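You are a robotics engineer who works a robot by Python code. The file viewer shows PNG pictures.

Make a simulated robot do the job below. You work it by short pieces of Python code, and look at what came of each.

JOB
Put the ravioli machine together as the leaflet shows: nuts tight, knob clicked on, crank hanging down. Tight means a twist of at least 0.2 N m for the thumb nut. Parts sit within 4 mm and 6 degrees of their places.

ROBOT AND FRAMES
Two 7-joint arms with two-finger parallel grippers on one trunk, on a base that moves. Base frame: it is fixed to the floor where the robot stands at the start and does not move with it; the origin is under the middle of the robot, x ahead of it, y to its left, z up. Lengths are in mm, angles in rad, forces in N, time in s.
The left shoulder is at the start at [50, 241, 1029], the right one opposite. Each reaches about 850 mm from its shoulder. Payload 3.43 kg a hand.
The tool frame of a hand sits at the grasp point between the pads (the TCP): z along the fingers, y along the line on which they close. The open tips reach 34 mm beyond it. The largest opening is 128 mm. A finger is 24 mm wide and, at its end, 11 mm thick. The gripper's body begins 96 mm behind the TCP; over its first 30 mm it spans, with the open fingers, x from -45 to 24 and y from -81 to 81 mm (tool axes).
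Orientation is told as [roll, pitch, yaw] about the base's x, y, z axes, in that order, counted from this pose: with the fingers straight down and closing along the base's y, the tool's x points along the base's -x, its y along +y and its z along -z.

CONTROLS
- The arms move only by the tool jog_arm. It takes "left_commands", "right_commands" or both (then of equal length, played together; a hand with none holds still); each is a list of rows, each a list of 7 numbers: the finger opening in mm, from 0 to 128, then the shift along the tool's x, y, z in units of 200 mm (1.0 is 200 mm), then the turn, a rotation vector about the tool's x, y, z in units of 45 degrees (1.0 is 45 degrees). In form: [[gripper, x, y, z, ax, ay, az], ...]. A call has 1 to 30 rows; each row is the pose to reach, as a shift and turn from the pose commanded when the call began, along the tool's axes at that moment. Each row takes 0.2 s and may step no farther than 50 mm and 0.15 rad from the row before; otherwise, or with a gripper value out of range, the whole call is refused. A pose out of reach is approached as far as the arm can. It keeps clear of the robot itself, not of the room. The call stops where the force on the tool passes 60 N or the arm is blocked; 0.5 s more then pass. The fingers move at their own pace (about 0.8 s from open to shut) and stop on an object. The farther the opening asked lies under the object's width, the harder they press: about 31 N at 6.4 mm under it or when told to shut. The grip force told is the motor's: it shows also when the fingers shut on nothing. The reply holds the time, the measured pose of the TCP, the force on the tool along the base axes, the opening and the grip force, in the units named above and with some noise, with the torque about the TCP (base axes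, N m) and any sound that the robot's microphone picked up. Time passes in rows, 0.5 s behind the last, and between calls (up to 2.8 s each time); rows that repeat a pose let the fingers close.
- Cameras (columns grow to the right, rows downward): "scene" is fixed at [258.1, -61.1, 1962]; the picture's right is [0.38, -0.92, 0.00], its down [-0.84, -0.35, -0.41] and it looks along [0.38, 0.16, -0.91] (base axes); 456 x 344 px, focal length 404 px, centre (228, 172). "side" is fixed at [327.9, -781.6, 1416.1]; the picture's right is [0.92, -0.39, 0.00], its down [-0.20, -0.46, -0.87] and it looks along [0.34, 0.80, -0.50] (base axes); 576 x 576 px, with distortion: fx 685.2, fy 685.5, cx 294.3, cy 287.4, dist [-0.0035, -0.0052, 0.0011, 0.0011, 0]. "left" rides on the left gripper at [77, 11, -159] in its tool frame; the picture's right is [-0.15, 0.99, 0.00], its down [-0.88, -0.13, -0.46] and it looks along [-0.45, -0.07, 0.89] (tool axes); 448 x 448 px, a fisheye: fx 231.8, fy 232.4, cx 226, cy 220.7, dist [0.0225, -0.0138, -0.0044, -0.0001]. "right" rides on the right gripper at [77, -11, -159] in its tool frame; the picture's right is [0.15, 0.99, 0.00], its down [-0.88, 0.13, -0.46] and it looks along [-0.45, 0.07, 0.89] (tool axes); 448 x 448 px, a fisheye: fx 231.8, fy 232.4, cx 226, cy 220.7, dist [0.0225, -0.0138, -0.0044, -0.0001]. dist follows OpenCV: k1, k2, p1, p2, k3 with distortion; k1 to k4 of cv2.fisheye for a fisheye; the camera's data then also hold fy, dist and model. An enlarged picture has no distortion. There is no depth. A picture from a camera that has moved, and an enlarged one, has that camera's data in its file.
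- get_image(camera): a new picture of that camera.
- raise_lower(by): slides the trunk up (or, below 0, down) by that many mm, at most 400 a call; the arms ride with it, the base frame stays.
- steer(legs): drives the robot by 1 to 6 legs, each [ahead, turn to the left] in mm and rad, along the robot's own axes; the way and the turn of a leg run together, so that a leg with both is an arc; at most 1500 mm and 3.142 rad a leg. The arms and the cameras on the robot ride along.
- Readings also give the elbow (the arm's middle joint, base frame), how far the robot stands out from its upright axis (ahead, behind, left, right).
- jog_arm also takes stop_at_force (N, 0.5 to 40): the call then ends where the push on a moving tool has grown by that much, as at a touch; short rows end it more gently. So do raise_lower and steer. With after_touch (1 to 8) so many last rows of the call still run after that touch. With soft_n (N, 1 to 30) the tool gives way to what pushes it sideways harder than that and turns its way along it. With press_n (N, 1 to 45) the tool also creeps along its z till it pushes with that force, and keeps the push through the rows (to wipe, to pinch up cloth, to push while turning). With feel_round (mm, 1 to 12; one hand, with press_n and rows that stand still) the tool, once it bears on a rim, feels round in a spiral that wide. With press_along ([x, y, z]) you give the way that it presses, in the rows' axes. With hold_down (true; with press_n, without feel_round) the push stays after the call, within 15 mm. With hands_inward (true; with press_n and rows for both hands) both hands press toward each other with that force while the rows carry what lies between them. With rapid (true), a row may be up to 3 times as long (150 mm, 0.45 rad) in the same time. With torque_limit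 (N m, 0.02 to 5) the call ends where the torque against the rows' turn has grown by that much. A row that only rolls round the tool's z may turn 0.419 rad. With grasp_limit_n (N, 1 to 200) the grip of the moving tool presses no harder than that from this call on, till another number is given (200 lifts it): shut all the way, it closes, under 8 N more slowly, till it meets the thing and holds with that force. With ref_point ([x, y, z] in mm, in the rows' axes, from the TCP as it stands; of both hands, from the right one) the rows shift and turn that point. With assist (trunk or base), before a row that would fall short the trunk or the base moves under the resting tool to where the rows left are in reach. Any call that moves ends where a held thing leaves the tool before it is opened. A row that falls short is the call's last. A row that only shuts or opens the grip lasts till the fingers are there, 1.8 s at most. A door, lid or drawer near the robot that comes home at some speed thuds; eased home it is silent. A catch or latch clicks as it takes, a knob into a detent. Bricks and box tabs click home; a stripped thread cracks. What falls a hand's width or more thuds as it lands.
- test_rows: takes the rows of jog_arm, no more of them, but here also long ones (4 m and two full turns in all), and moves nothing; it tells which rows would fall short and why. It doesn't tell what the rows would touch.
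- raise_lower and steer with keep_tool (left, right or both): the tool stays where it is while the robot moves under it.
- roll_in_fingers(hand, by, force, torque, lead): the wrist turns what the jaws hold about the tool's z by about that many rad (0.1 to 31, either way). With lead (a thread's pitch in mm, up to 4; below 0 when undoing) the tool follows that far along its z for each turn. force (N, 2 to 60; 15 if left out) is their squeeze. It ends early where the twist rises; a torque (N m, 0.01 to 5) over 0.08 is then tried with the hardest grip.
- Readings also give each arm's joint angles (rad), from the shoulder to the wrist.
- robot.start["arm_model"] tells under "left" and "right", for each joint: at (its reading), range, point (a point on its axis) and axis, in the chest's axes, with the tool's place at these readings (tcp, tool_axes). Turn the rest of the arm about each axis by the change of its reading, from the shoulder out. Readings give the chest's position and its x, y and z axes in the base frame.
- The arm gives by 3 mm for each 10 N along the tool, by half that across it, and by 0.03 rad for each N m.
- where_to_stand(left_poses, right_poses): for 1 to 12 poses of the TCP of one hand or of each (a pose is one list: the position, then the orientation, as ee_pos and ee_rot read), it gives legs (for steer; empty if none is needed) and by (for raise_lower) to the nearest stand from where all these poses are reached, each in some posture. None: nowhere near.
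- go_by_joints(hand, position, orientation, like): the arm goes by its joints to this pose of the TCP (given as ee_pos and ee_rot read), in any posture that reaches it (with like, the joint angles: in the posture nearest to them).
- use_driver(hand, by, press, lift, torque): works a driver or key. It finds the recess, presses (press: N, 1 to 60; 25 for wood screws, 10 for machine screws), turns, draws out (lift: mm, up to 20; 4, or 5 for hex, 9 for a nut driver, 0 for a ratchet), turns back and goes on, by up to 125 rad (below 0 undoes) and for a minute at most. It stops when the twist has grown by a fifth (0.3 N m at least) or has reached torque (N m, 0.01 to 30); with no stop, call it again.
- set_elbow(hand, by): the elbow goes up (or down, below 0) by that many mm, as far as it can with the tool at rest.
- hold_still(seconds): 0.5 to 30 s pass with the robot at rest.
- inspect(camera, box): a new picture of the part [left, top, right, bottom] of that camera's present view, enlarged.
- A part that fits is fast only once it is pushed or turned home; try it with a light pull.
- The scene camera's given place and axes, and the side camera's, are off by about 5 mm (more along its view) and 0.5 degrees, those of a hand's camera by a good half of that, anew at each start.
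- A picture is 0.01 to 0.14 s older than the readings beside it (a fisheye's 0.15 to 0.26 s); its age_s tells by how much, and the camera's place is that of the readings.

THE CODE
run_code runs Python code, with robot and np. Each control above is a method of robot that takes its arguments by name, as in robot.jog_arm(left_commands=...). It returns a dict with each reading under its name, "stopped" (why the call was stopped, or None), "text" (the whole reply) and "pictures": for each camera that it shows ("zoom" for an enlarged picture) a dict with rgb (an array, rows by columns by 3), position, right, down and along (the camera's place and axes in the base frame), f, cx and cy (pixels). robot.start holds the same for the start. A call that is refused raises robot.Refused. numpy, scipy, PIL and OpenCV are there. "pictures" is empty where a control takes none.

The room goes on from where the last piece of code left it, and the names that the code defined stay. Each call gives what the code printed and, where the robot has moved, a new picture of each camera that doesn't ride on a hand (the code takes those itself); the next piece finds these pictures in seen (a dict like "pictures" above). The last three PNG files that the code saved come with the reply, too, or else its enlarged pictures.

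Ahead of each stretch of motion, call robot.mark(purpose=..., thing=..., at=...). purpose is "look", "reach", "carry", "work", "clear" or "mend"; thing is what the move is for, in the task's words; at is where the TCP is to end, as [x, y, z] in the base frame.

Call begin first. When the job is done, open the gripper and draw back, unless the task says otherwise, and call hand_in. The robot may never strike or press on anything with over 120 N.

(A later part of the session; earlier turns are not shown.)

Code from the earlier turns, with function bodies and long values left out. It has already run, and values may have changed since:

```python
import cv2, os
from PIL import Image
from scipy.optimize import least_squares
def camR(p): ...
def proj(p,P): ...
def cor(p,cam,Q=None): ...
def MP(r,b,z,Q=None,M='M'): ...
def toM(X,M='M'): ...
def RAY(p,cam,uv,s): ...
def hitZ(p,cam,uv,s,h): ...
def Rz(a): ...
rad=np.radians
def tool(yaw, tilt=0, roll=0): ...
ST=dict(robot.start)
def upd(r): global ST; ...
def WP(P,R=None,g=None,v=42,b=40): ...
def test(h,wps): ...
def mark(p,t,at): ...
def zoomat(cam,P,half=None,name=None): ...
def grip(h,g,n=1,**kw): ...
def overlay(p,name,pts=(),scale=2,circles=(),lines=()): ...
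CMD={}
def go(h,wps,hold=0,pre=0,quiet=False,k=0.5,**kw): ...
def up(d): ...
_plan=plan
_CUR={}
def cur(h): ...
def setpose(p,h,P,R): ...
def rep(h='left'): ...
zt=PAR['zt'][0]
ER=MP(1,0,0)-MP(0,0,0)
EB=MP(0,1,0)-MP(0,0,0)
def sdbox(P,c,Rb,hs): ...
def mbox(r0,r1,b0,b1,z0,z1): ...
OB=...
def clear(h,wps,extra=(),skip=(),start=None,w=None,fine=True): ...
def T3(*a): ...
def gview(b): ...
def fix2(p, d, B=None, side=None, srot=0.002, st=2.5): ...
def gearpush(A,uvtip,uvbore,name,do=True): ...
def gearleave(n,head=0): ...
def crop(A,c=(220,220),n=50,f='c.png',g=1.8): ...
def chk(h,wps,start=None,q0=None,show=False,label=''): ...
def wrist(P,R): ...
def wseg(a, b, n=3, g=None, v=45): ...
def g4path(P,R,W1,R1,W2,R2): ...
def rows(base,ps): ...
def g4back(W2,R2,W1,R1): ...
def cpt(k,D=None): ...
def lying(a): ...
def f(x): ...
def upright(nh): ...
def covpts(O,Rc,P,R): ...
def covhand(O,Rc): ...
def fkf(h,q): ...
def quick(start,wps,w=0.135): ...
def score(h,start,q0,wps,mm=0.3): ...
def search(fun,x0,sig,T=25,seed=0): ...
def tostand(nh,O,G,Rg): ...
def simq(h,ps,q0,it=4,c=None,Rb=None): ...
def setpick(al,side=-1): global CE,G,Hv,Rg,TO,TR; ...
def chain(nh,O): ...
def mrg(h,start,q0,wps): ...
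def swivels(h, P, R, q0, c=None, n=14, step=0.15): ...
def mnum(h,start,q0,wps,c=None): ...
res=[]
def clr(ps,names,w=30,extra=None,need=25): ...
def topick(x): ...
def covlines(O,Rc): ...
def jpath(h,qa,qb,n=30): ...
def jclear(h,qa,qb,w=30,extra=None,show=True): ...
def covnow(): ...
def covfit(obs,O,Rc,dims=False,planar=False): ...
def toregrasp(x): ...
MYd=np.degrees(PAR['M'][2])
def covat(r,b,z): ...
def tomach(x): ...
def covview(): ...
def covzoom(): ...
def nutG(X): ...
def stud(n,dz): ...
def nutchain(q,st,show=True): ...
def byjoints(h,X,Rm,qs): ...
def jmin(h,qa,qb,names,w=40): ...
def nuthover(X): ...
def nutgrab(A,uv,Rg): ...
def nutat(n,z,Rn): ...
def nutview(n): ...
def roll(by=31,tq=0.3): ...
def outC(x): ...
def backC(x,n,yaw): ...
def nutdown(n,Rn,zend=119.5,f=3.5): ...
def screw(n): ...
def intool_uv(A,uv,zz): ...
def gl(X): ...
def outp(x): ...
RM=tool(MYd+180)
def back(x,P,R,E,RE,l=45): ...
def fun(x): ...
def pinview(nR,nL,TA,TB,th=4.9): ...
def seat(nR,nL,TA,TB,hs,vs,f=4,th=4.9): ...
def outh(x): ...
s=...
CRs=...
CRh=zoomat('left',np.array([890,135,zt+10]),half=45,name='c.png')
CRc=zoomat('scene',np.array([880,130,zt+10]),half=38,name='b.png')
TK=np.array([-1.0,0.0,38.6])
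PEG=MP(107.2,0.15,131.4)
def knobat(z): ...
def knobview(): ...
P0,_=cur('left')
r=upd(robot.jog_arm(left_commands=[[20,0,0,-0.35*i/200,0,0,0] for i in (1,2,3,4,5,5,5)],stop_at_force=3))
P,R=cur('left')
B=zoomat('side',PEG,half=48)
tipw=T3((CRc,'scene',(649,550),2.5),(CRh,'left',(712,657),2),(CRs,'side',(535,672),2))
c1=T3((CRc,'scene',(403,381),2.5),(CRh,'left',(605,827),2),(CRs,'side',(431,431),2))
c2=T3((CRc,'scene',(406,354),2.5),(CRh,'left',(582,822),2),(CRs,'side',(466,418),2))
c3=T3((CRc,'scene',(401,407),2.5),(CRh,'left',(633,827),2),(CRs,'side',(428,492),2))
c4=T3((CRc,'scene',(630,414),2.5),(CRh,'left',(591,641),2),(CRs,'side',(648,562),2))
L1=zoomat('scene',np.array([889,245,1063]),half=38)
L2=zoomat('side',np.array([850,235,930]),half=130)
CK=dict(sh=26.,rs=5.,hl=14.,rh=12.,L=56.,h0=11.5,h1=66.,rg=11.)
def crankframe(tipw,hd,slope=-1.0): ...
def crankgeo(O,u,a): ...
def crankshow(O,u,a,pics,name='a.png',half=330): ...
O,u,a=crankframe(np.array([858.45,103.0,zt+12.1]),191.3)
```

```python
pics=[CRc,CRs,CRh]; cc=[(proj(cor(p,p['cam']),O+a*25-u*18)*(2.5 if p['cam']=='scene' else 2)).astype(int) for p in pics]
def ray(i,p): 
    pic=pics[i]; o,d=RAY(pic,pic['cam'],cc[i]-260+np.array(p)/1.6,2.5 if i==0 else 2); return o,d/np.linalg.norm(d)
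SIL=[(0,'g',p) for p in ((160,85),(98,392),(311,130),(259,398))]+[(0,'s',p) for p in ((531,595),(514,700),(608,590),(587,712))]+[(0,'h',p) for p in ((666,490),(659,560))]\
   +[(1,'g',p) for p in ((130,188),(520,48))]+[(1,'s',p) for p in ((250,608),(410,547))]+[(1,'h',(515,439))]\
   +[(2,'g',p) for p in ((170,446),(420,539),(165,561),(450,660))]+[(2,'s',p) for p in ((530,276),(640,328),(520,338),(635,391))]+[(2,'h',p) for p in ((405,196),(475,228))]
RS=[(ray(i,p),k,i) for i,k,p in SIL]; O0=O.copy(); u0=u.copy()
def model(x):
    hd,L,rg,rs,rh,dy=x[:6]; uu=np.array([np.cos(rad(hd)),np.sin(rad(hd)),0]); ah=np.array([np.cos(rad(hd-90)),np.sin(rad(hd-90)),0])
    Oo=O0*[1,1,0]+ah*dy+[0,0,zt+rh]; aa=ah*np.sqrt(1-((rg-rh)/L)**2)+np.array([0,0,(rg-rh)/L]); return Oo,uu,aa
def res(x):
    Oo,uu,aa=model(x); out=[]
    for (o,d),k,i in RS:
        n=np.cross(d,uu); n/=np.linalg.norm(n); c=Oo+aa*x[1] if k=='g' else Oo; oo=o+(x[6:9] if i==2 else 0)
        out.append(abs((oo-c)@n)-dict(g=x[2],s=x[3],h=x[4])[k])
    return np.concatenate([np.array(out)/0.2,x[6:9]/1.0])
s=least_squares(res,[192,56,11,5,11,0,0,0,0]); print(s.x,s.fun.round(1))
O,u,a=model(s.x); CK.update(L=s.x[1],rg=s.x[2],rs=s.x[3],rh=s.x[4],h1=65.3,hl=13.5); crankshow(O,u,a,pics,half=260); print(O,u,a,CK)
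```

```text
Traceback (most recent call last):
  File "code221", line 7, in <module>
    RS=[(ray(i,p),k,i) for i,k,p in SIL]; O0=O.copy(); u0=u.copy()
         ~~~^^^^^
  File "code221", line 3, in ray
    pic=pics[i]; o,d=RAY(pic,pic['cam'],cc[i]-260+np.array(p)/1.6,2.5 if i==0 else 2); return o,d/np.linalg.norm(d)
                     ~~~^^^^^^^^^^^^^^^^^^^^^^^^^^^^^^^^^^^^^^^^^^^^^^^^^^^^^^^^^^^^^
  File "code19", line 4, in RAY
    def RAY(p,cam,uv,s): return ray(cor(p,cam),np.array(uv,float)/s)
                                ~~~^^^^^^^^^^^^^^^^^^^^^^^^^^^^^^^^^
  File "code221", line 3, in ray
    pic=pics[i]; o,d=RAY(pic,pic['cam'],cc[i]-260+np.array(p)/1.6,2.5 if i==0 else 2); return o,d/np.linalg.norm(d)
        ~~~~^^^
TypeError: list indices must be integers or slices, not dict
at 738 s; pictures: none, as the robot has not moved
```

```python
def ray(p,uv):
    x=(uv[0]-p['cx'])/p['f']; y=(uv[1]-p['cy'])/p.get('fy',p['f'])
    m=p.get('model')
    if m=='fisheye':
        td=np.hypot(x,y); k=p['dist']; t=td
        for i in range(20): t=td/(1+k[0]*t**2+k[1]*t**4+k[2]*t**6+k[3]*t**8)
        d=np.array([np.sin(t)*x/max(td,1e-9),np.sin(t)*y/max(td,1e-9),np.cos(t)])
    elif m=='radial':
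        q=cv2.undistortPoints(np.array([[[x,y]]],float),np.eye(3),np.array(p['dist'],float))[0,0]; d=np.array([q[0],q[1],1])
    else: d=np.array([x,y,1.])
    d=camR(p)@d
    return np.array(p['position'],float), d/np.linalg.norm(d)
print(T3((CRc,'scene',(649,550),2.5),(CRh,'left',(712,657),2),(CRs,'side',(535,672),2)))
def ck_ray(i,p): 
    pic=pics[i]; o,d=RAY(pic,pic['cam'],cc[i]-260+np.array(p)/1.6,2.5 if i==0 else 2); return o,d/np.linalg.norm(d)
ckRS=[(ck_ray(i,p),k,i) for i,k,p in SIL]; ckO0=O.copy()
def ck_model(x):
    hd,L,rg,rs,rh,dy=x[:6]; uu=np.array([np.cos(rad(hd)),np.sin(rad(hd)),0]); ah=np.array([np.cos(rad(hd-90)),np.sin(rad(hd-90)),0])
    Oo=ckO0*[1,1,0]+ah*dy+[0,0,zt+rh]; aa=ah*np.sqrt(1-((rg-rh)/L)**2)+np.array([0,0,(rg-rh)/L]); return Oo,uu,aa
def ck_res(x):
    Oo,uu,aa=ck_model(x); out=[]
    for (o,d),k,i in ckRS:
        n=np.cross(d,uu); n/=np.linalg.norm(n); c=Oo+aa*x[1] if k=='g' else Oo; oo=o+(x[6:9] if i==2 else 0)
        out.append(abs((oo-c)@n)-dict(g=x[2],s=x[3],h=x[4])[k])
    return np.concatenate([np.array(out)/0.2,x[6:9]/1.0])
s=least_squares(ck_res,[192,56,11,5,11,0,0,0,0]); print(s.x,s.fun.round(1))
O,u,a=ck_model(s.x); CK.update(L=s.x[1],rg=s.x[2],rs=s.x[3],rh=s.x[4],h1=65.3,hl=13.5); crankshow(O,u,a,pics,half=260); print(O,u,a,CK)
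```

```text
tri res ([0.09526990486166613, 0.08080472652217814, 0.1090335257955505],)
[858.45 103.   810.95]
[192.16  57.51  10.87   5.13  10.51  -0.08   0.14  -0.67   1.83] [-0.1  1.9  1.  -0.7  0.5 -0.1 -0.5 -1.   0.6  3.6 -0.4 -1.5  0.6  0.1  2.1  0.3  0.5  1.2 -0.7  4.  -0.  -4.   0.4 -3.4 -4.8  0.1 -0.7  1.8]
[883.96 108.02 808.97] [-0.98 -0.21  0.  ] [-0.21  0.98  0.01] {'sh': 26.0, 'rs': np.float64(5.129739219832648), 'hl': 13.5, 'rh': np.float64(10.510623796308916), 'L': np.float64(57.51036548444649), 'h0': 11.5, 'h1': 65.3, 'rg': np.float64(10.874418703172429)}
at 738 s; pictures: a.png, b.png, c.png
```

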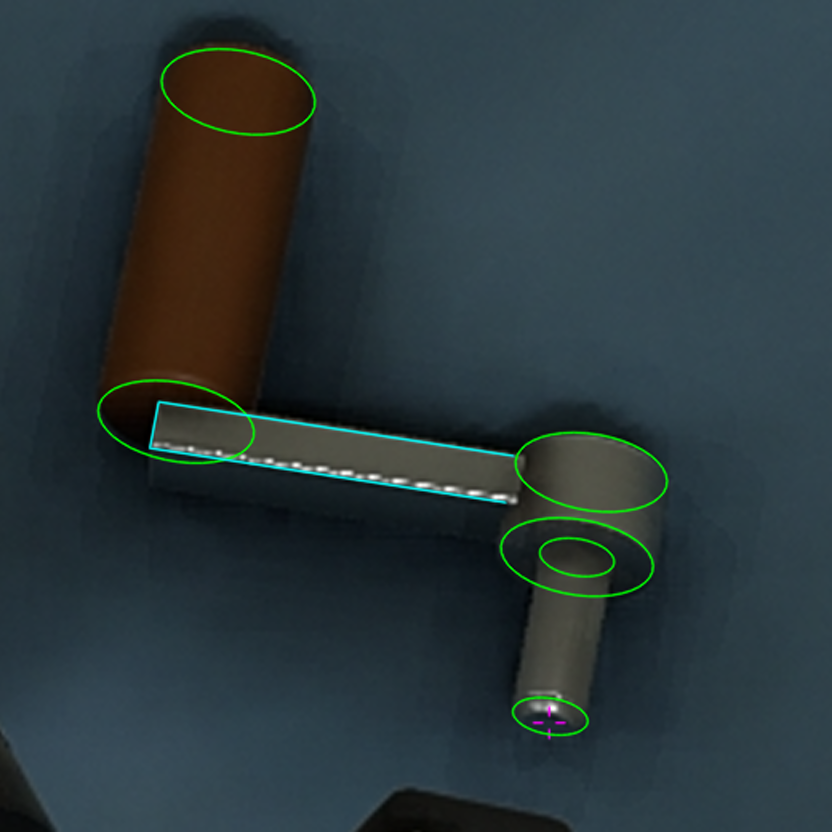

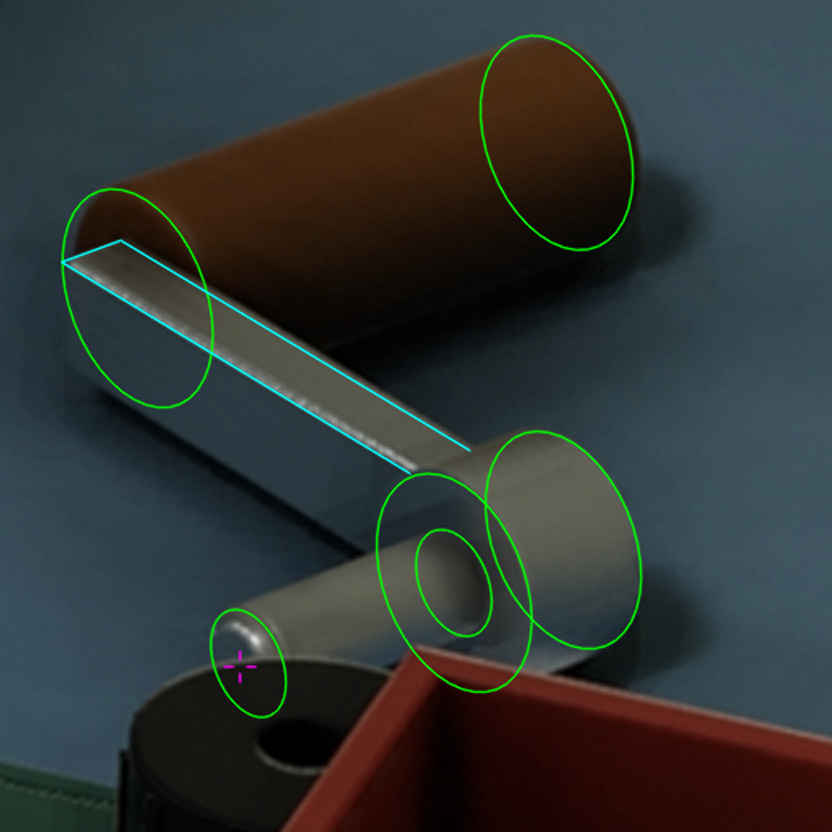

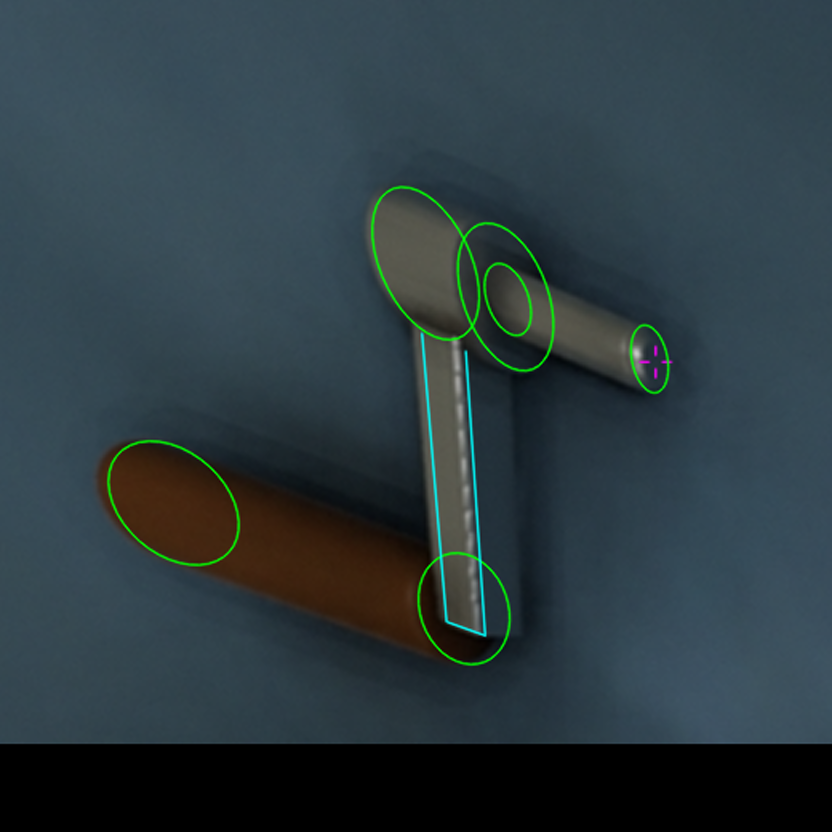

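```python
O=O-u*0.6; CK['sh']=26.3
OB['knobM']=mbox(107.2-15.7,107.2+15.7,-15.7,15.7,119,139.6); OB.pop('knob',None)
# leaflet right edge as a thin box is in OB already
hdU=192.2; DG=40.; ROLL=12.
Rc=tool(hdU,0,ROLL); print('tool axes',Rc.round(2),'a',a)
if Rc[:,2]@a<0: Rc=tool(hdU,0,-ROLL); ROLL=-ROLL
print(ROLL,Rc.round(2))
HC=O+a*CK['L']-u*DG; ZH=30.3; GC=HC-Rc[:,2]*ZH; print(HC,GC)
P0,R0_=cur('left'); q0=np.array(ST['left_joint angles'])
w=[WP(P0+up(30),R0_,v=22,b=16),WP(MP(70,95,212),tool(150),b=50),WP(GC-Rc[:,2]*95-a*35,tool(185,0,ROLL*0.8),g=32,b=45),WP(GC-Rc[:,2]*45,Rc,v=28,b=15),WP(GC-Rc[:,2]*22,Rc,v=16)]
clear('left',w+[WP(GC,Rc)],skip=['small']); q1=chk('left',w+[WP(GC,Rc)],show=True); r=test('left',w+[WP(GC,Rc)])
print(OB['wall'])
```

```text
tool axes [[ 0.98  0.21 -0.04]
 [ 0.21 -0.96  0.2 ]
 [ 0.   -0.21 -0.98]] a [-0.21  0.98  0.01]
12.0 [[ 0.98  0.21 -0.04]
 [ 0.21 -0.96  0.2 ]
 [ 0.   -0.21 -0.98]]
[911.54 172.79 809.33] [912.87 166.63 838.97]
  clearance {'frame': (17.5, 0.0, (-6, -16, 28)), 'gearbox': (0.5, 0.0, (6, -16, 28)), 'wall': (17.2, 0.97, (85, 11, -168)), 'table': (2.6, 0.97, (-6, 22, 28)), 'hopper': (13.2, 0.13, (-6, -16, 28)), 'barR': (11.6, 0.0, (-6, 16, 28)), 'guard': (12.2, 0.0, (-6, 16, 28)), 'nutBR': (25.6, 0.1, (6, -16, 28)), 'knobM': (-5.9, 0.0, (-6, 16, 28))}
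 17 rows; joint margins [1.22 0.56 0.87 0.78 1.19 0.25 2.5 ] err 0.1 max dq 0.08 q_end [ 1.5   0.86 -1.69  0.81 -1.67  1.51  0.49] elb [ 632.  175. 1116.] links {}
    [ 1.69  0.16 -1.54  0.94 -1.5   1.69  0.24] [ 660.  -35. 1171.] [ 815. -290. 1204.]
    [ 1.75  0.34 -1.53  0.97 -1.49  1.75  0.38] [ 664.   21. 1187.] [ 853. -207. 1241.]
    [ 1.73  0.58 -1.57  1.07 -1.54  1.74  0.48] [ 658.   94. 1177.] [ 880. -104. 1219.]
    [ 1.7   0.74 -1.63  1.02 -1.61  1.71  0.48] [ 645.  144. 1164.] [ 906.   -4. 1188.]
    [ 1.64  0.82 -1.67  0.86 -1.67  1.65  0.46] [ 637.  165. 1148.] [ 926.   84. 1148.]
    [ 1.54  0.86 -1.69  0.83 -1.67  1.55  0.5 ] [ 632.  175. 1125.] [ 924.  115. 1090.]
17 rows: every row is in reach
(array([1047.72,  423.31, 1000.  ]), array([[ 0.93, -0.37,  0.  ],
       [ 0.37,  0.93,  0.  ],
       [ 0.  ,  0.  ,  1.  ]]), array([ 100, 2000, 1000]))
at 738 s; pictures: scene, side
```

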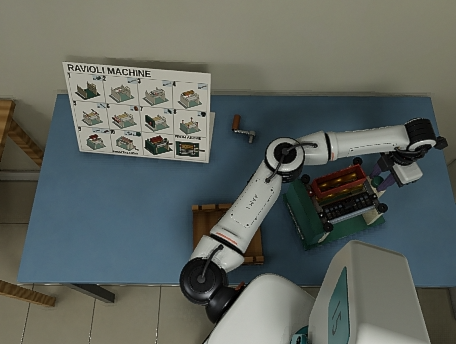

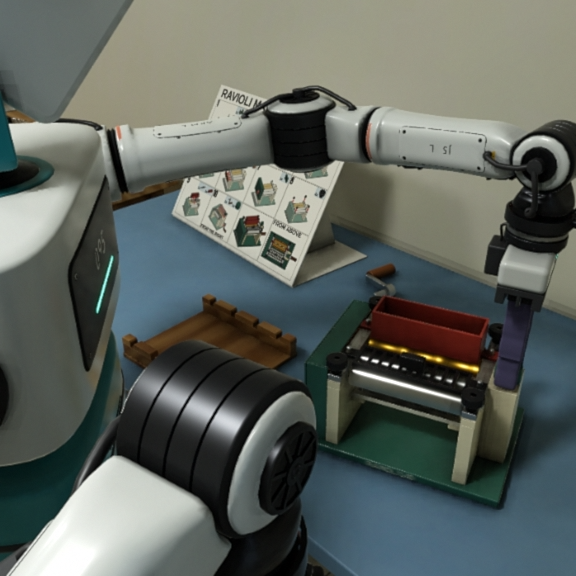

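```python
W1=zoomat('scene',np.array([1000,190,800]),half=38,name='a.png')
P,R=cur('left'); Cc=P+R@[85,11,-168]
W2=zoomat('scene',Cc,half=38); overlay(W2,'b.png',pts=[P+R@[x,11,z] for x in (77,100,113) for z in (-159,-180)],scale=2.5)
W3=zoomat('side',np.array([1030,190,830]),half=70,name='c.png')
```

```text
at 738 s; pictures: a.png, b.png, c.png
```

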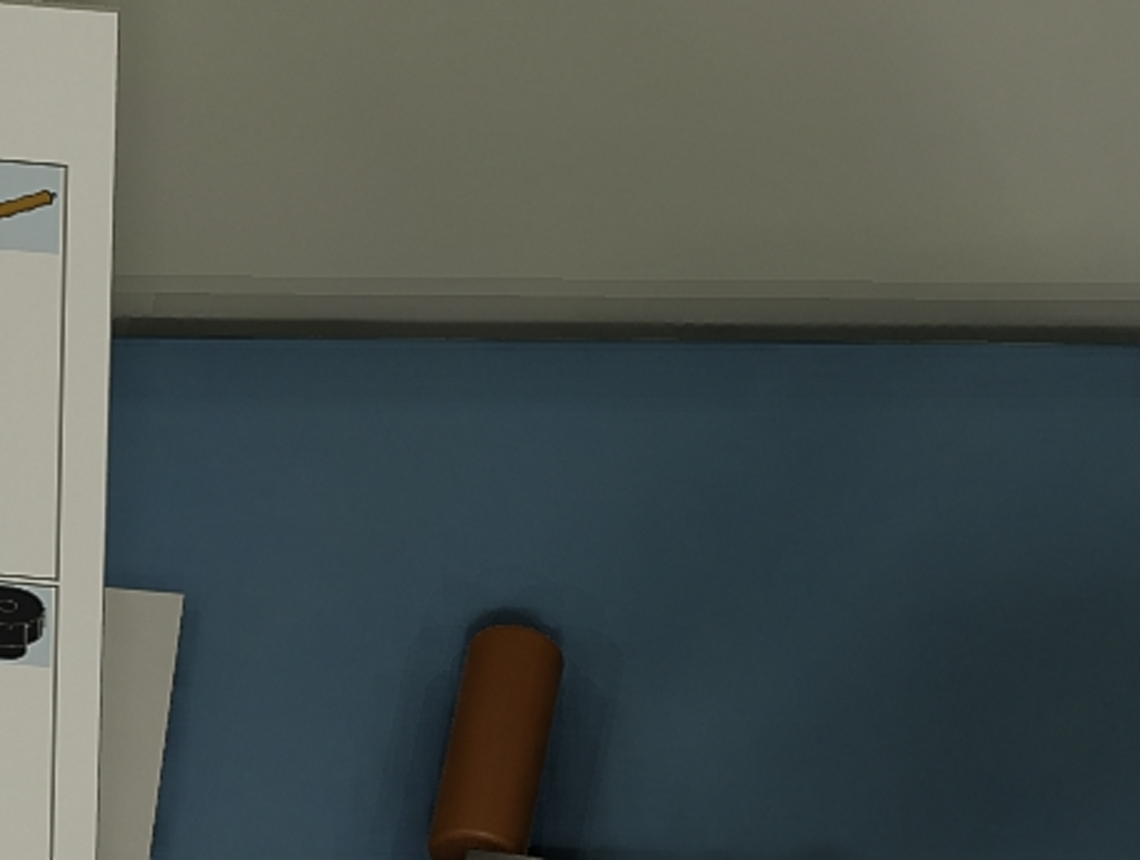

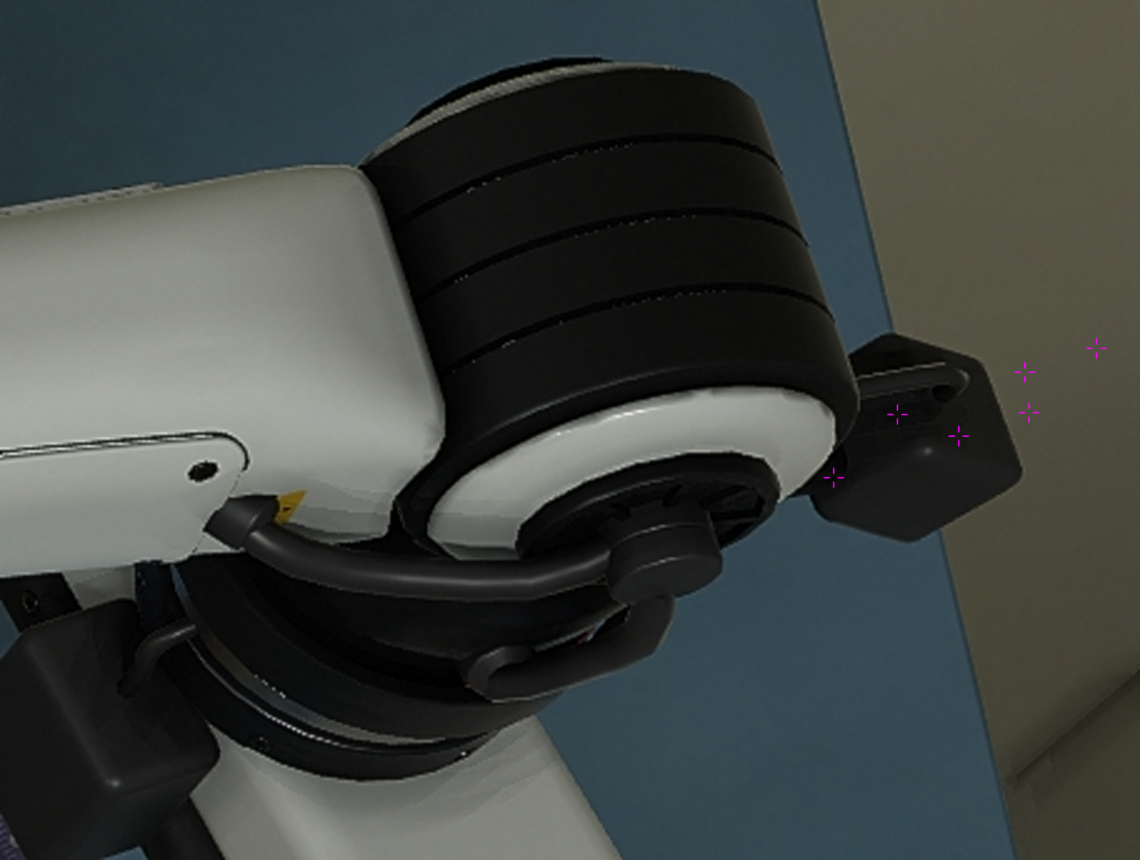

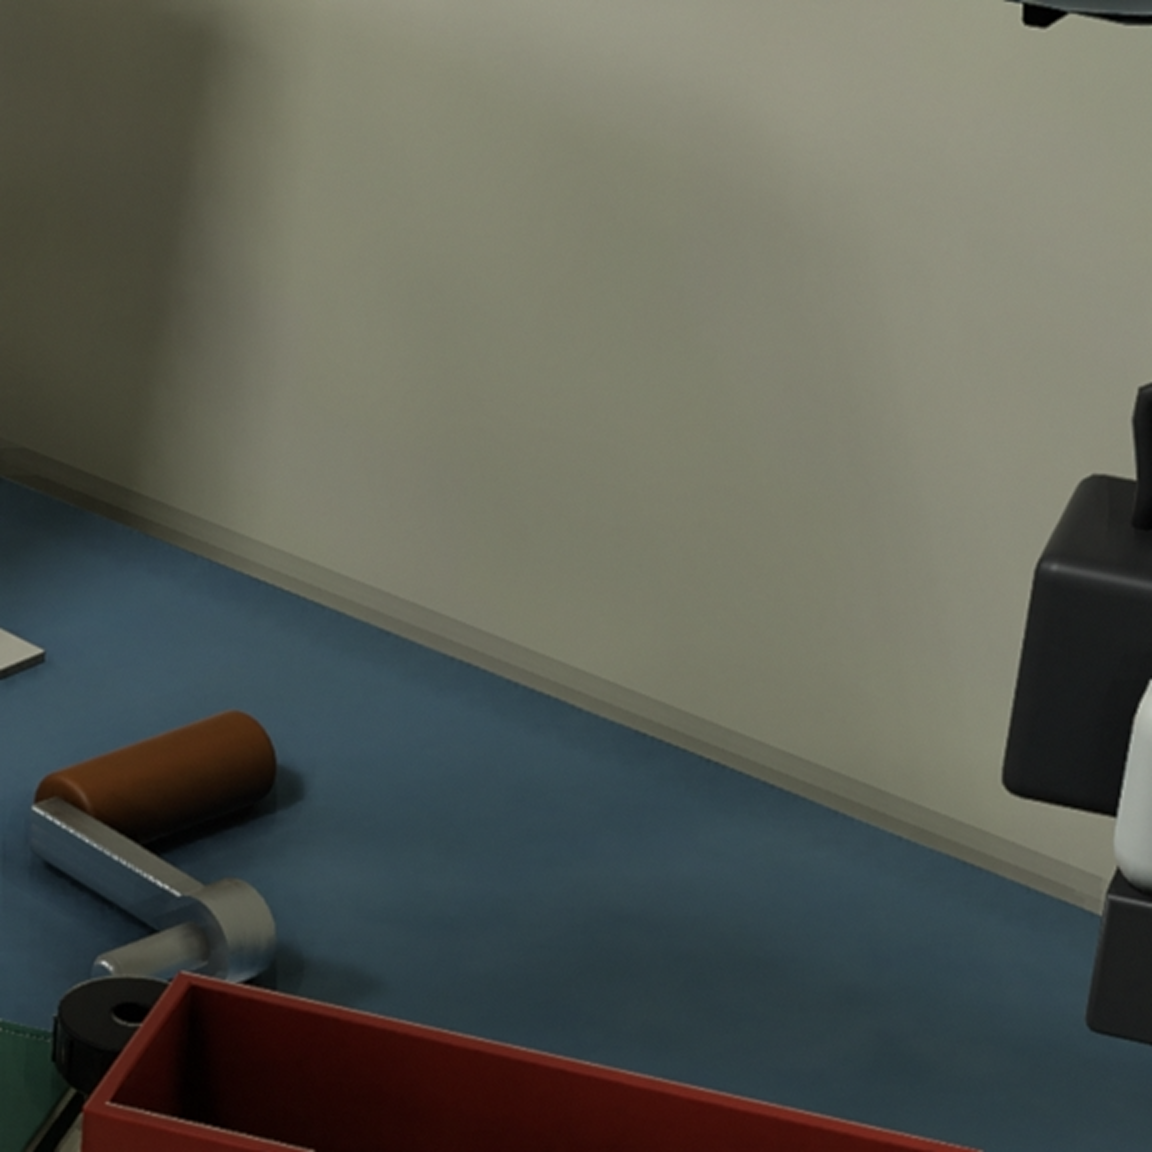

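```python
U=np.array([np.cos(rad(22)),np.sin(rad(22)),0])
print('far edge u',[round(float(hitZ(W1,'scene',uv,2.5,0)@U),1) for uv in ((130,337),(600,341),(1130,346))],round(float(hitZ(W3,'side',(600,714),2,0)@U),1))
DG=37.; HC=O+a*CK['L']-u*DG; GC=HC-Rc[:,2]*ZH
print('camera housing u',[round(float((GC+Rc@[104,y,-170])@U),1) for y in (-6,28)])
HOLE=MP(122.9,0.0,94.45)
# crank in tool (nominal)
CO=Rc.T@(O-GC); CU=Rc.T@u; CA=Rc.T@a; print(CO,CU,CA)
def ckpts(CO,CU,CA):
    return np.array([[*(CO+CU*x),5] for x in (21,12,4)]+[[*(CO-CU*7),11]]+[[*(CO-CU*8+CA*y),6.5] for y in (18,30,42,54)]+[[*(CO-CU*x+CA*CK['L']),11] for x in (23,38,55)])
CX=ckpts(CO,CU,CA)
def ckat(gap,R=None):
    R=RM if R is None else R
    return HOLE+ER*gap-R@CO     # gap: hub face to gearbox face
import contextlib
@contextlib.contextmanager
def turned(d):
    sv={k:ST[k] for k in ('chest position','chest axes')}; bc=np.array([*ST['robot x, y, heading'][:2],0]); T=Rz(d)
    ST['chest position']=(T@(np.array(sv['chest position'])-bc)+bc).tolist(); ST['chest axes']=(T@np.array(sv['chest axes']).T).T.tolist()
    try: yield (lambda P,R:(T@(P-bc)+bc,T@R))
    finally: ST.update(sv)
wl=[WP(GC-Rc[:,2]*60-a*15,Rc)]
qa=chk('left',wl,start=(GC,Rc),q0=q1)
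for d in (-0.33,-0.40,-0.46):
    with turned(d) as tf:
        S=tf(wl[0]['P'],Rc); print(d,S[0].round(),toM(S[0]).round())
        E=ckat(31.5)
        w2=[WP(E+ER*14+EB*70+up(10),tool(MYd+186),b=40),WP(E+ER*10,RM,v=25,b=10),WP(E,RM,v=10)]
        clear('left',w2,extra=CX,start=(S[0],S[1]),w=22,skip=['small']); qb=chk('left',w2,start=S,q0=qa)
        Pin=ckat(0); hc0=Pin+RM@(CO+CA*CK['L']); 
        w3=[WP(Pin,RM)]+[WP(Pin+(HOLE+CK['L']*(EB*np.cos(rad(f))-np.array([0,0,1])*np.sin(rad(f)))-hc0),RM,v=8,b=0) for f in (25,40,55,70,80,90)]
        clear('left',w3,start=(E,RM),w=22); chk('left',w3,start=(E,RM),q0=qb)
print(toM(E),toM(Pin),toM(w3[-1]['P']))
```

```text
far edge u [1027.3, 1026.1, 1024.5] 1026.3
camera housing u [1003.3, 997.7]
[-37.04  56.3   18.7 ] [-1. -0.  0.] [ 0.   -0.98  0.2 ]
 2 rows; joint margins [1.36 1.23 0.88 0.82 1.19 0.38 2.47] err 0.1 max dq 0.06 q_end [ 1.61  0.83 -1.68  0.85 -1.68  1.63  0.54] elb [ 636.  168. 1141.] links {}
-0.33 [986. -98. 898.] [ 79. 256.  99.]
  clearance {'frame': (33.3, 0.4, (-58, 56, 19)), 'gearbox': (5.4, 0.95, (-58, 56, 19)), 'knobM': (21.7, 0.95, (-58, 56, 19))}
 10 rows; joint margins [1.35 0.84 0.89 0.49 1.2  0.38 2.51] err 0.1 max dq 0.14 q_end [ 1.6   0.52 -1.58  0.87 -1.55  1.59  0.14] elb [ 728.  -76. 1142.] links {}
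  clearance {'gearbox': (23.9, 0.92, (-4, -20, -30)), 'baseplate': (24.9, 0.92, (-6, 17, 28)), 'table': (33.2, 0.92, (-6, 17, 28)), 'knobM': (22.3, 0.92, (-30, 0, -110))}
 12 rows; joint margins [1.37 1.   0.96 0.99 1.28 0.42 2.61] err 0.1 max dq 0.09 q_end [ 1.53  0.6  -1.6   1.21 -1.58  1.5   0.39] elb [ 731.  -51. 1122.] links {}
-0.4 [ 990. -151.  898.] [121. 225.  99.]
  clearance {'gearbox': (5.4, 0.94, (-58, 56, 19)), 'knobM': (21.7, 0.94, (-58, 56, 19))}
 9 rows; joint margins [1.35 1.02 0.89 0.69 1.2  0.38 2.52] err 0.1 max dq 0.12 q_end [ 1.6   0.67 -1.59  1.01 -1.55  1.59  0.2 ] elb [ 743.  -65. 1142.] links {}
  clearance {'gearbox': (23.9, 0.92, (-4, -20, -30)), 'baseplate': (24.9, 0.92, (-6, 17, 28)), 'table': (33.2, 0.92, (-6, 17, 28)), 'knobM': (22.3, 0.92, (-30, 0, -110))}
 12 rows; joint margins [1.36 1.13 0.96 1.11 1.28 0.42 2.57] err 0.1 max dq 0.08 q_end [ 1.53  0.73 -1.61  1.31 -1.58  1.5   0.44] elb [ 744.  -47. 1124.] links {}
-0.46 [ 991. -196.  898.] [156. 195.  99.]
  clearance {'gearbox': (5.4, 0.94, (-58, 56, 19)), 'knobM': (21.7, 0.94, (-58, 56, 19))}
 8 rows; joint margins [1.35 1.16 0.89 0.81 1.2  0.38 2.52] err 0.1 max dq 0.12 q_end [ 1.61  0.79 -1.59  1.11 -1.55  1.59  0.24] elb [ 753.  -58. 1142.] links {}
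  clearance {'gearbox': (23.9, 0.92, (-4, -20, -30)), 'baseplate': (24.9, 0.92, (-6, 17, 28)), 'table': (33.2, 0.92, (-6, 17, 28)), 'knobM': (22.3, 0.92, (-30, 0, -110))}
 12 rows; joint margins [1.36 1.24 0.95 1.12 1.28 0.42 2.53] err 0.1 max dq 0.07 q_end [ 1.53  0.84 -1.62  1.39 -1.58  1.49  0.47] elb [ 753.  -44. 1125.] links {}
[191.44  56.3  113.15] [159.94  56.3  113.15] [159.9   -0.02  67.24]
at 738 s; pictures: none, as the robot has not moved
```

```python
ROLL=9.; Rc=tool(hdU,0,ROLL); GC=HC-Rc[:,2]*ZH
P0,R0_=cur('left')
mark('clear','knob',P0+up(30))
grip('left',44)
w=[WP(P0+up(32),R0_,v=22,b=16),WP(MP(90,100,205),tool(150),b=50),WP(GC-Rc[:,2]*85-a*40,tool(186,0,ROLL),g=30,b=45),WP(GC-Rc[:,2]*42,Rc,v=28,b=14),WP(GC-Rc[:,2]*22,Rc,v=15)]
clear('left',w,skip=['small']); q1=chk('left',w); r=test('left',w)
ps=_plan('left',[{**q,'v':10} for q in w+[WP(GC,Rc)]],None,0.05)
box=np.array([[x,y,z] for x in (-30,30) for y in (-82,82) for z in (-96,-126,-160)])
print('body-leaflet',min(sdbox(p[0]+box@p[1].T,*OB['leaflet']).min() for p in ps))
if 'short' not in r['text']:
    mark('reach','crank',GC)
    r=go('left',w,hold=1,k=0.7)
    A=zoomat('left',O+a*32-u*18,half=70); B=zoomat('side',O+a*32-u*18,half=48)
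    cir,ln=crankgeo(O,u,a); overlay(A,'a.png',pts=[O+u*CK['sh']],circles=cir,lines=ln)
    P,R=cur('left'); overlay(B,'b.png',pts=[P+R@[x,y,34.3] for x in (-12,12) for y in (-26,26)],circles=cir)
```

```text
t=738.9 | pos [ 813.06 -288.96  957.56] rpy [  0.21   0.04 131.21] F [-1.2  0.2  0.2] T [ 0.   -0.04  0.01] w 43.8 gf 0.1 
   q [ 1.67  0.17 -1.54  0.96 -1.51  1.66  0.25] elb [ 661.8  -31.9 1163.2] chest z 1134.4
   read-given [ 1.07 -0.48 -1.52] [ 0.34 -1.19 -0.06]
  clearance {'leaflet': (30.6, 0.95, (-16, -68, -130)), 'frame': (17.8, 0.0, (-6, -28, 28)), 'gearbox': (0.9, 0.0, (6, -28, 28)), 'wall': (19.0, 0.97, (85, 11, -168)), 'table': (25.6, 0.97, (-6, 21, 28)), 'hopper': (18.7, 0.21, (-6, 28, 28)), 'barR': (11.7, 0.0, (-6, 28, 28)), 'guard': (12.5, 0.0, (-6, 28, 28)), 'nutFR': (27.9, 0.0, (-6, 28, 28)), 'nutBR': (22.5, 0.08, (-6, -28, 28)), 'knobM': (6.3, 0.0, (-6, 28, 28))}
 16 rows; joint margins [1.23 0.57 0.89 0.8  1.21 0.27 2.51] err 0.1 max dq 0.10 q_end [ 1.54  0.9  -1.67  0.86 -1.64  1.53  0.49] elb [ 625.  187. 1126.] links {}
16 rows: every row is in reach
body-leaflet 20.751674898923163
t=742.7 | pos [908.54 164.88 862.3 ] rpy [  -9.08   -0.01 -167.47] F [ 0.4 -0.2  0.1] T [-0.02  0.02  0.01] w 29.7 gf 0.1 
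   q [ 1.53  0.91 -1.64  0.87 -1.67  1.55  0.49] elb [ 625.9  185.4 1118.9] chest z 1134.4
   read-given [-2.49 -1.37  0.59] [ 2.65 -1.23  1.3 ]
   err [-1.79  0.72  1.32] [0.08 0.03 0.33]
at 743 s; pictures: scene, side, a.png, b.png
```

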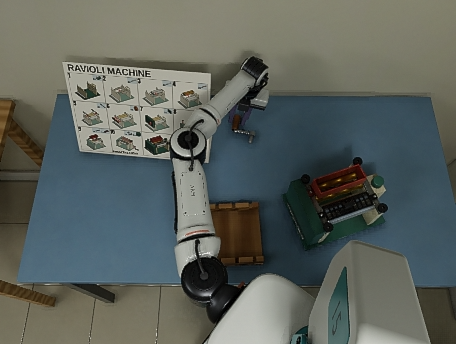

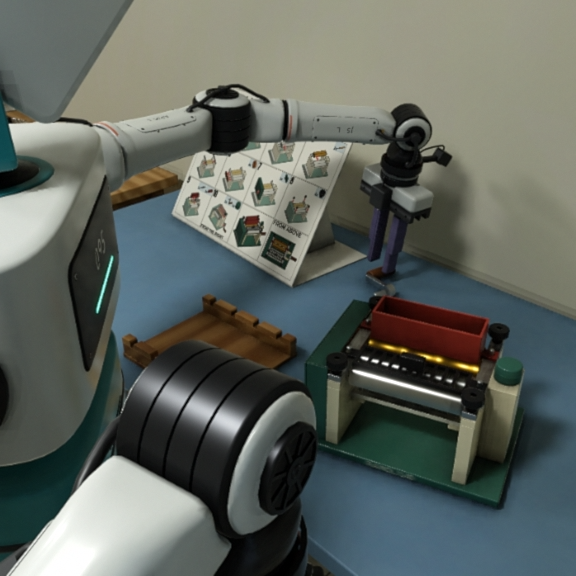

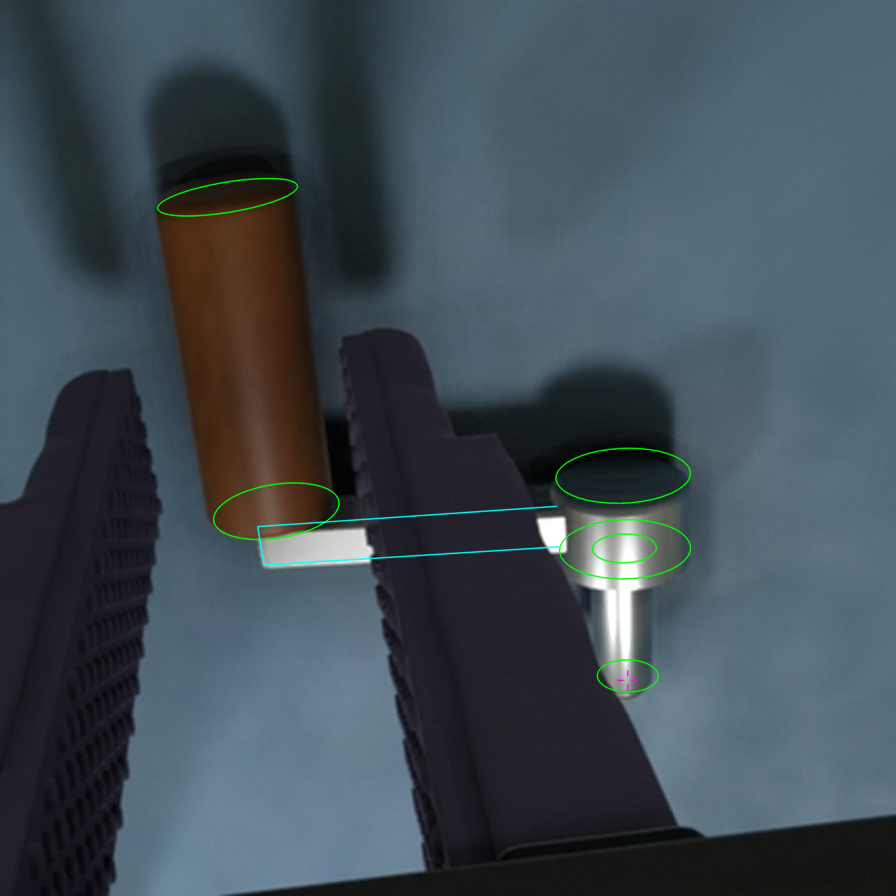

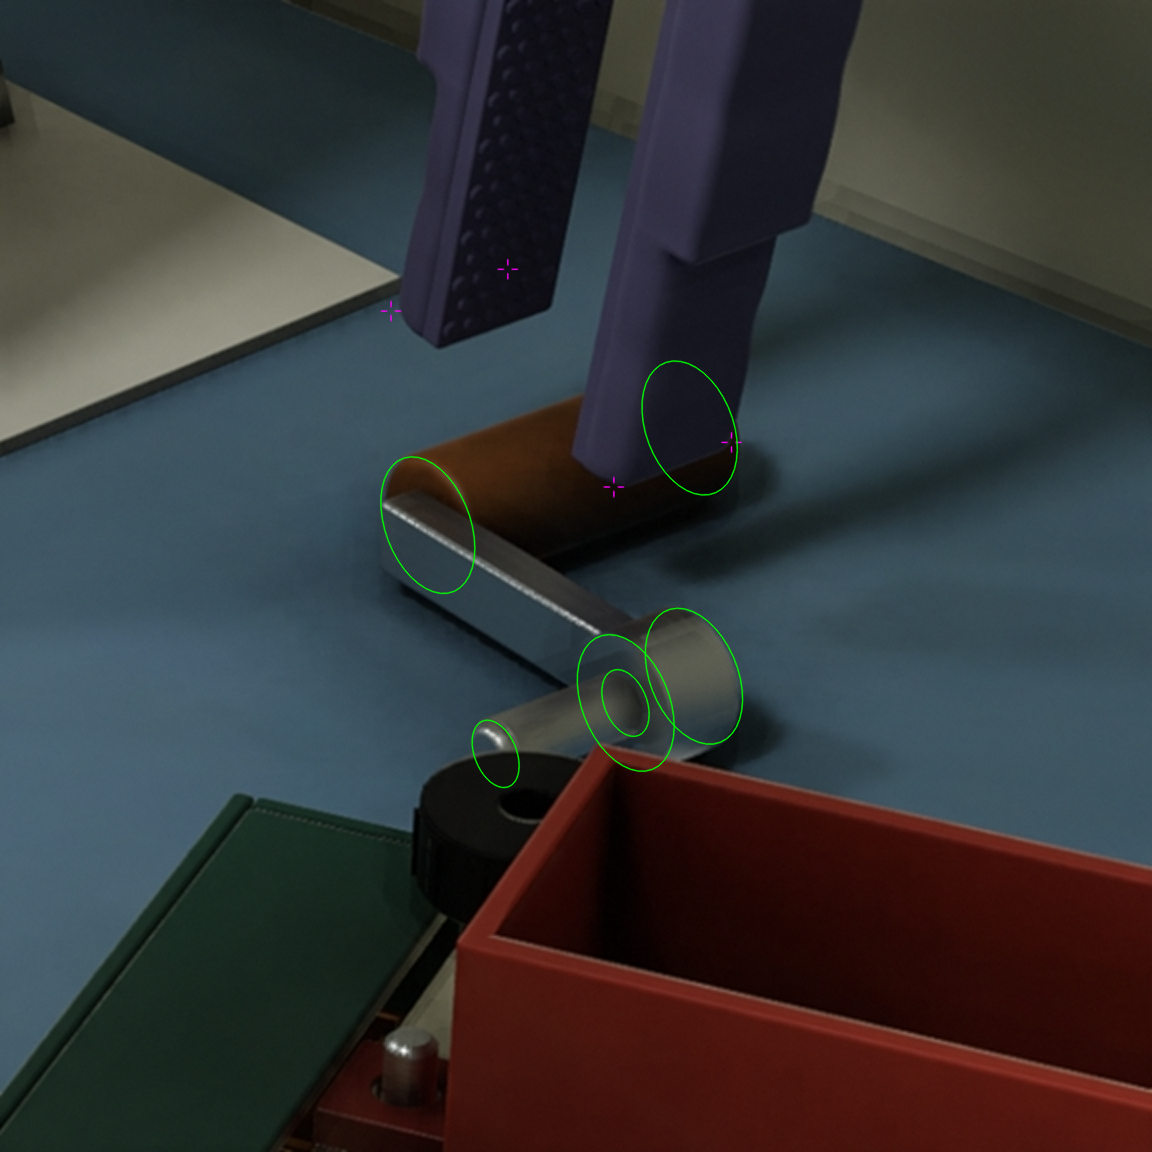

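```python
def hray(p): o,d=RAY(A,'left',p,2); return o,d/np.linalg.norm(d)
S2=[('g',p) for p in ((157,215),(206,510),(296,200),(331,490))]+[('s',p) for p in ((590,600),(654,600),(654,670))]+[('h',p) for p in ((550,495),(683,500),(683,570))]
ckRS=[x for x in ckRS if x[2]!=2]+[(hray(p),k,2) for k,p in S2]; ckO0=O.copy()
P,R=cur('left'); hw=ST['left_width']/2+0.5
FC=[((-11.28,-hw,34.26),(440,347)),((11.28,-hw,34.26),(551,305)),((-11.28,hw,34.26),(573,457))]
def ck_res2(x):
    o=[(proj(cor(B,'side'),P+x[6:9]+R@np.array(t))*2-np.array(uv))/2 for t,uv in FC]
    arm=hitZ(A,'left',(263,567),2,16.2)+x[6:9]*[1,1,0]; Oo,uu,aa=ck_model(x)
    return np.concatenate([ck_res(x)]+o+[[((arm-c1)@uu)/0.4]])
s=least_squares(ck_res2,[192,57.5,10.9,5,10.6,0,0,0,0]); print(s.x,s.fun.round(1))
O,u,a=ck_model(s.x); CK.update(L=s.x[1],rg=s.x[2],rs=s.x[3],rh=s.x[4]); hdU=s.x[0]
_CUR[('left',ST['time'])]=(P+s.x[6:9],R); setpose(A,'left',P+s.x[6:9],R)
cir,ln=crankgeo(O,u,a); overlay(A,'a.png',pts=[O+u*CK['sh']],circles=cir,lines=ln)
Rc=tool(hdU,0,ROLL); HC=O+a*CK['L']-u*DG; GC=HC-Rc[:,2]*ZH; print(GC,Rc.T@(GC-cur('left')[0]))
```

```text
[191.81  57.72  10.83   5.14  10.62   0.    -0.01  -0.85  -0.07] [ 1.   1.5  0.4 -0.   0.2 -0.9 -0.4 -0.3 -0.4  3.  -0.4 -0.6 -0.3 -0.5  1.3 -1.6  0.3  0.9 -0.5 -0.8  1.8  1.3  1.1 -2.6 -2.4 -0.  -0.8 -0.1  1.   0.3  0.5
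  1.4  0.3 -2.7  2.1]
[909.92 167.58 839.21] [ 2.08  0.46 23.23]
at 743 s; pictures: a.png
```

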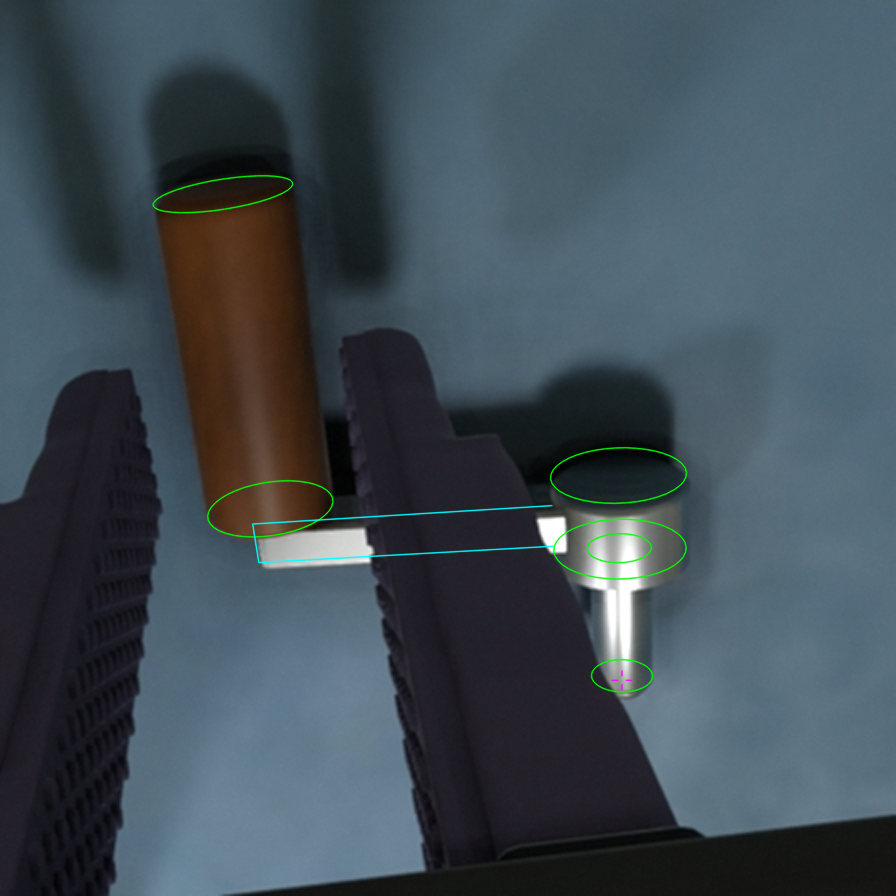

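```python
r=go('left',[WP(GC-Rc[:,2]*7,Rc,v=10,b=2),WP(GC,Rc,v=4.5)],k=1,stop_at_force=3)
if not r['stopped']: grip('left',12)
A=zoomat('left',O+a*32-u*18,half=70); B=zoomat('side',O+a*32-u*18,half=48)
cir,ln=crankgeo(O,u,a); overlay(A,'a.png',pts=[O+u*CK['sh']],circles=cir,lines=ln)
P,R=cur('left'); hw=ST['left_width']/2+0.5; overlay(B,'b.png',pts=[P+R@[x,y,34.26] for x in (-11.28,11.28) for y in (-hw,hw)],circles=cir)
```

```text
t=744.1 | pos [910.95 168.66 840.18] rpy [  -9.12   -0.1  -168.52] F [ 0.1 -0.1  0.1] T [-0.03 -0.03 -0.03] w 29.7 gf 0.1 
   q [ 1.48  0.9  -1.64  0.83 -1.66  1.5   0.46] elb [ 628.   184.8 1113.4] chest z 1134.4
   read-given [0.3  0.08 0.84] [-0.92  3.22  0.42]
   err [1.03 1.08 0.96] [ 0.1   0.13 -0.33]
t=744.6 | pos [910.98 168.74 840.24] rpy [  -9.14   -0.11 -168.52] F [ 0.8 -0.6  1.3] T [ 0.02  0.03 -0.02] w 21.0 gf 27.8 
   q [ 1.48  0.89 -1.64  0.83 -1.66  1.5   0.46] elb [ 628.   184.8 1113.4] chest z 1134.4
   read-given [0.24 0.12 0.92] [-1.3   2.95  0.43]
at 745 s; pictures: scene, side, a.png, b.png
```

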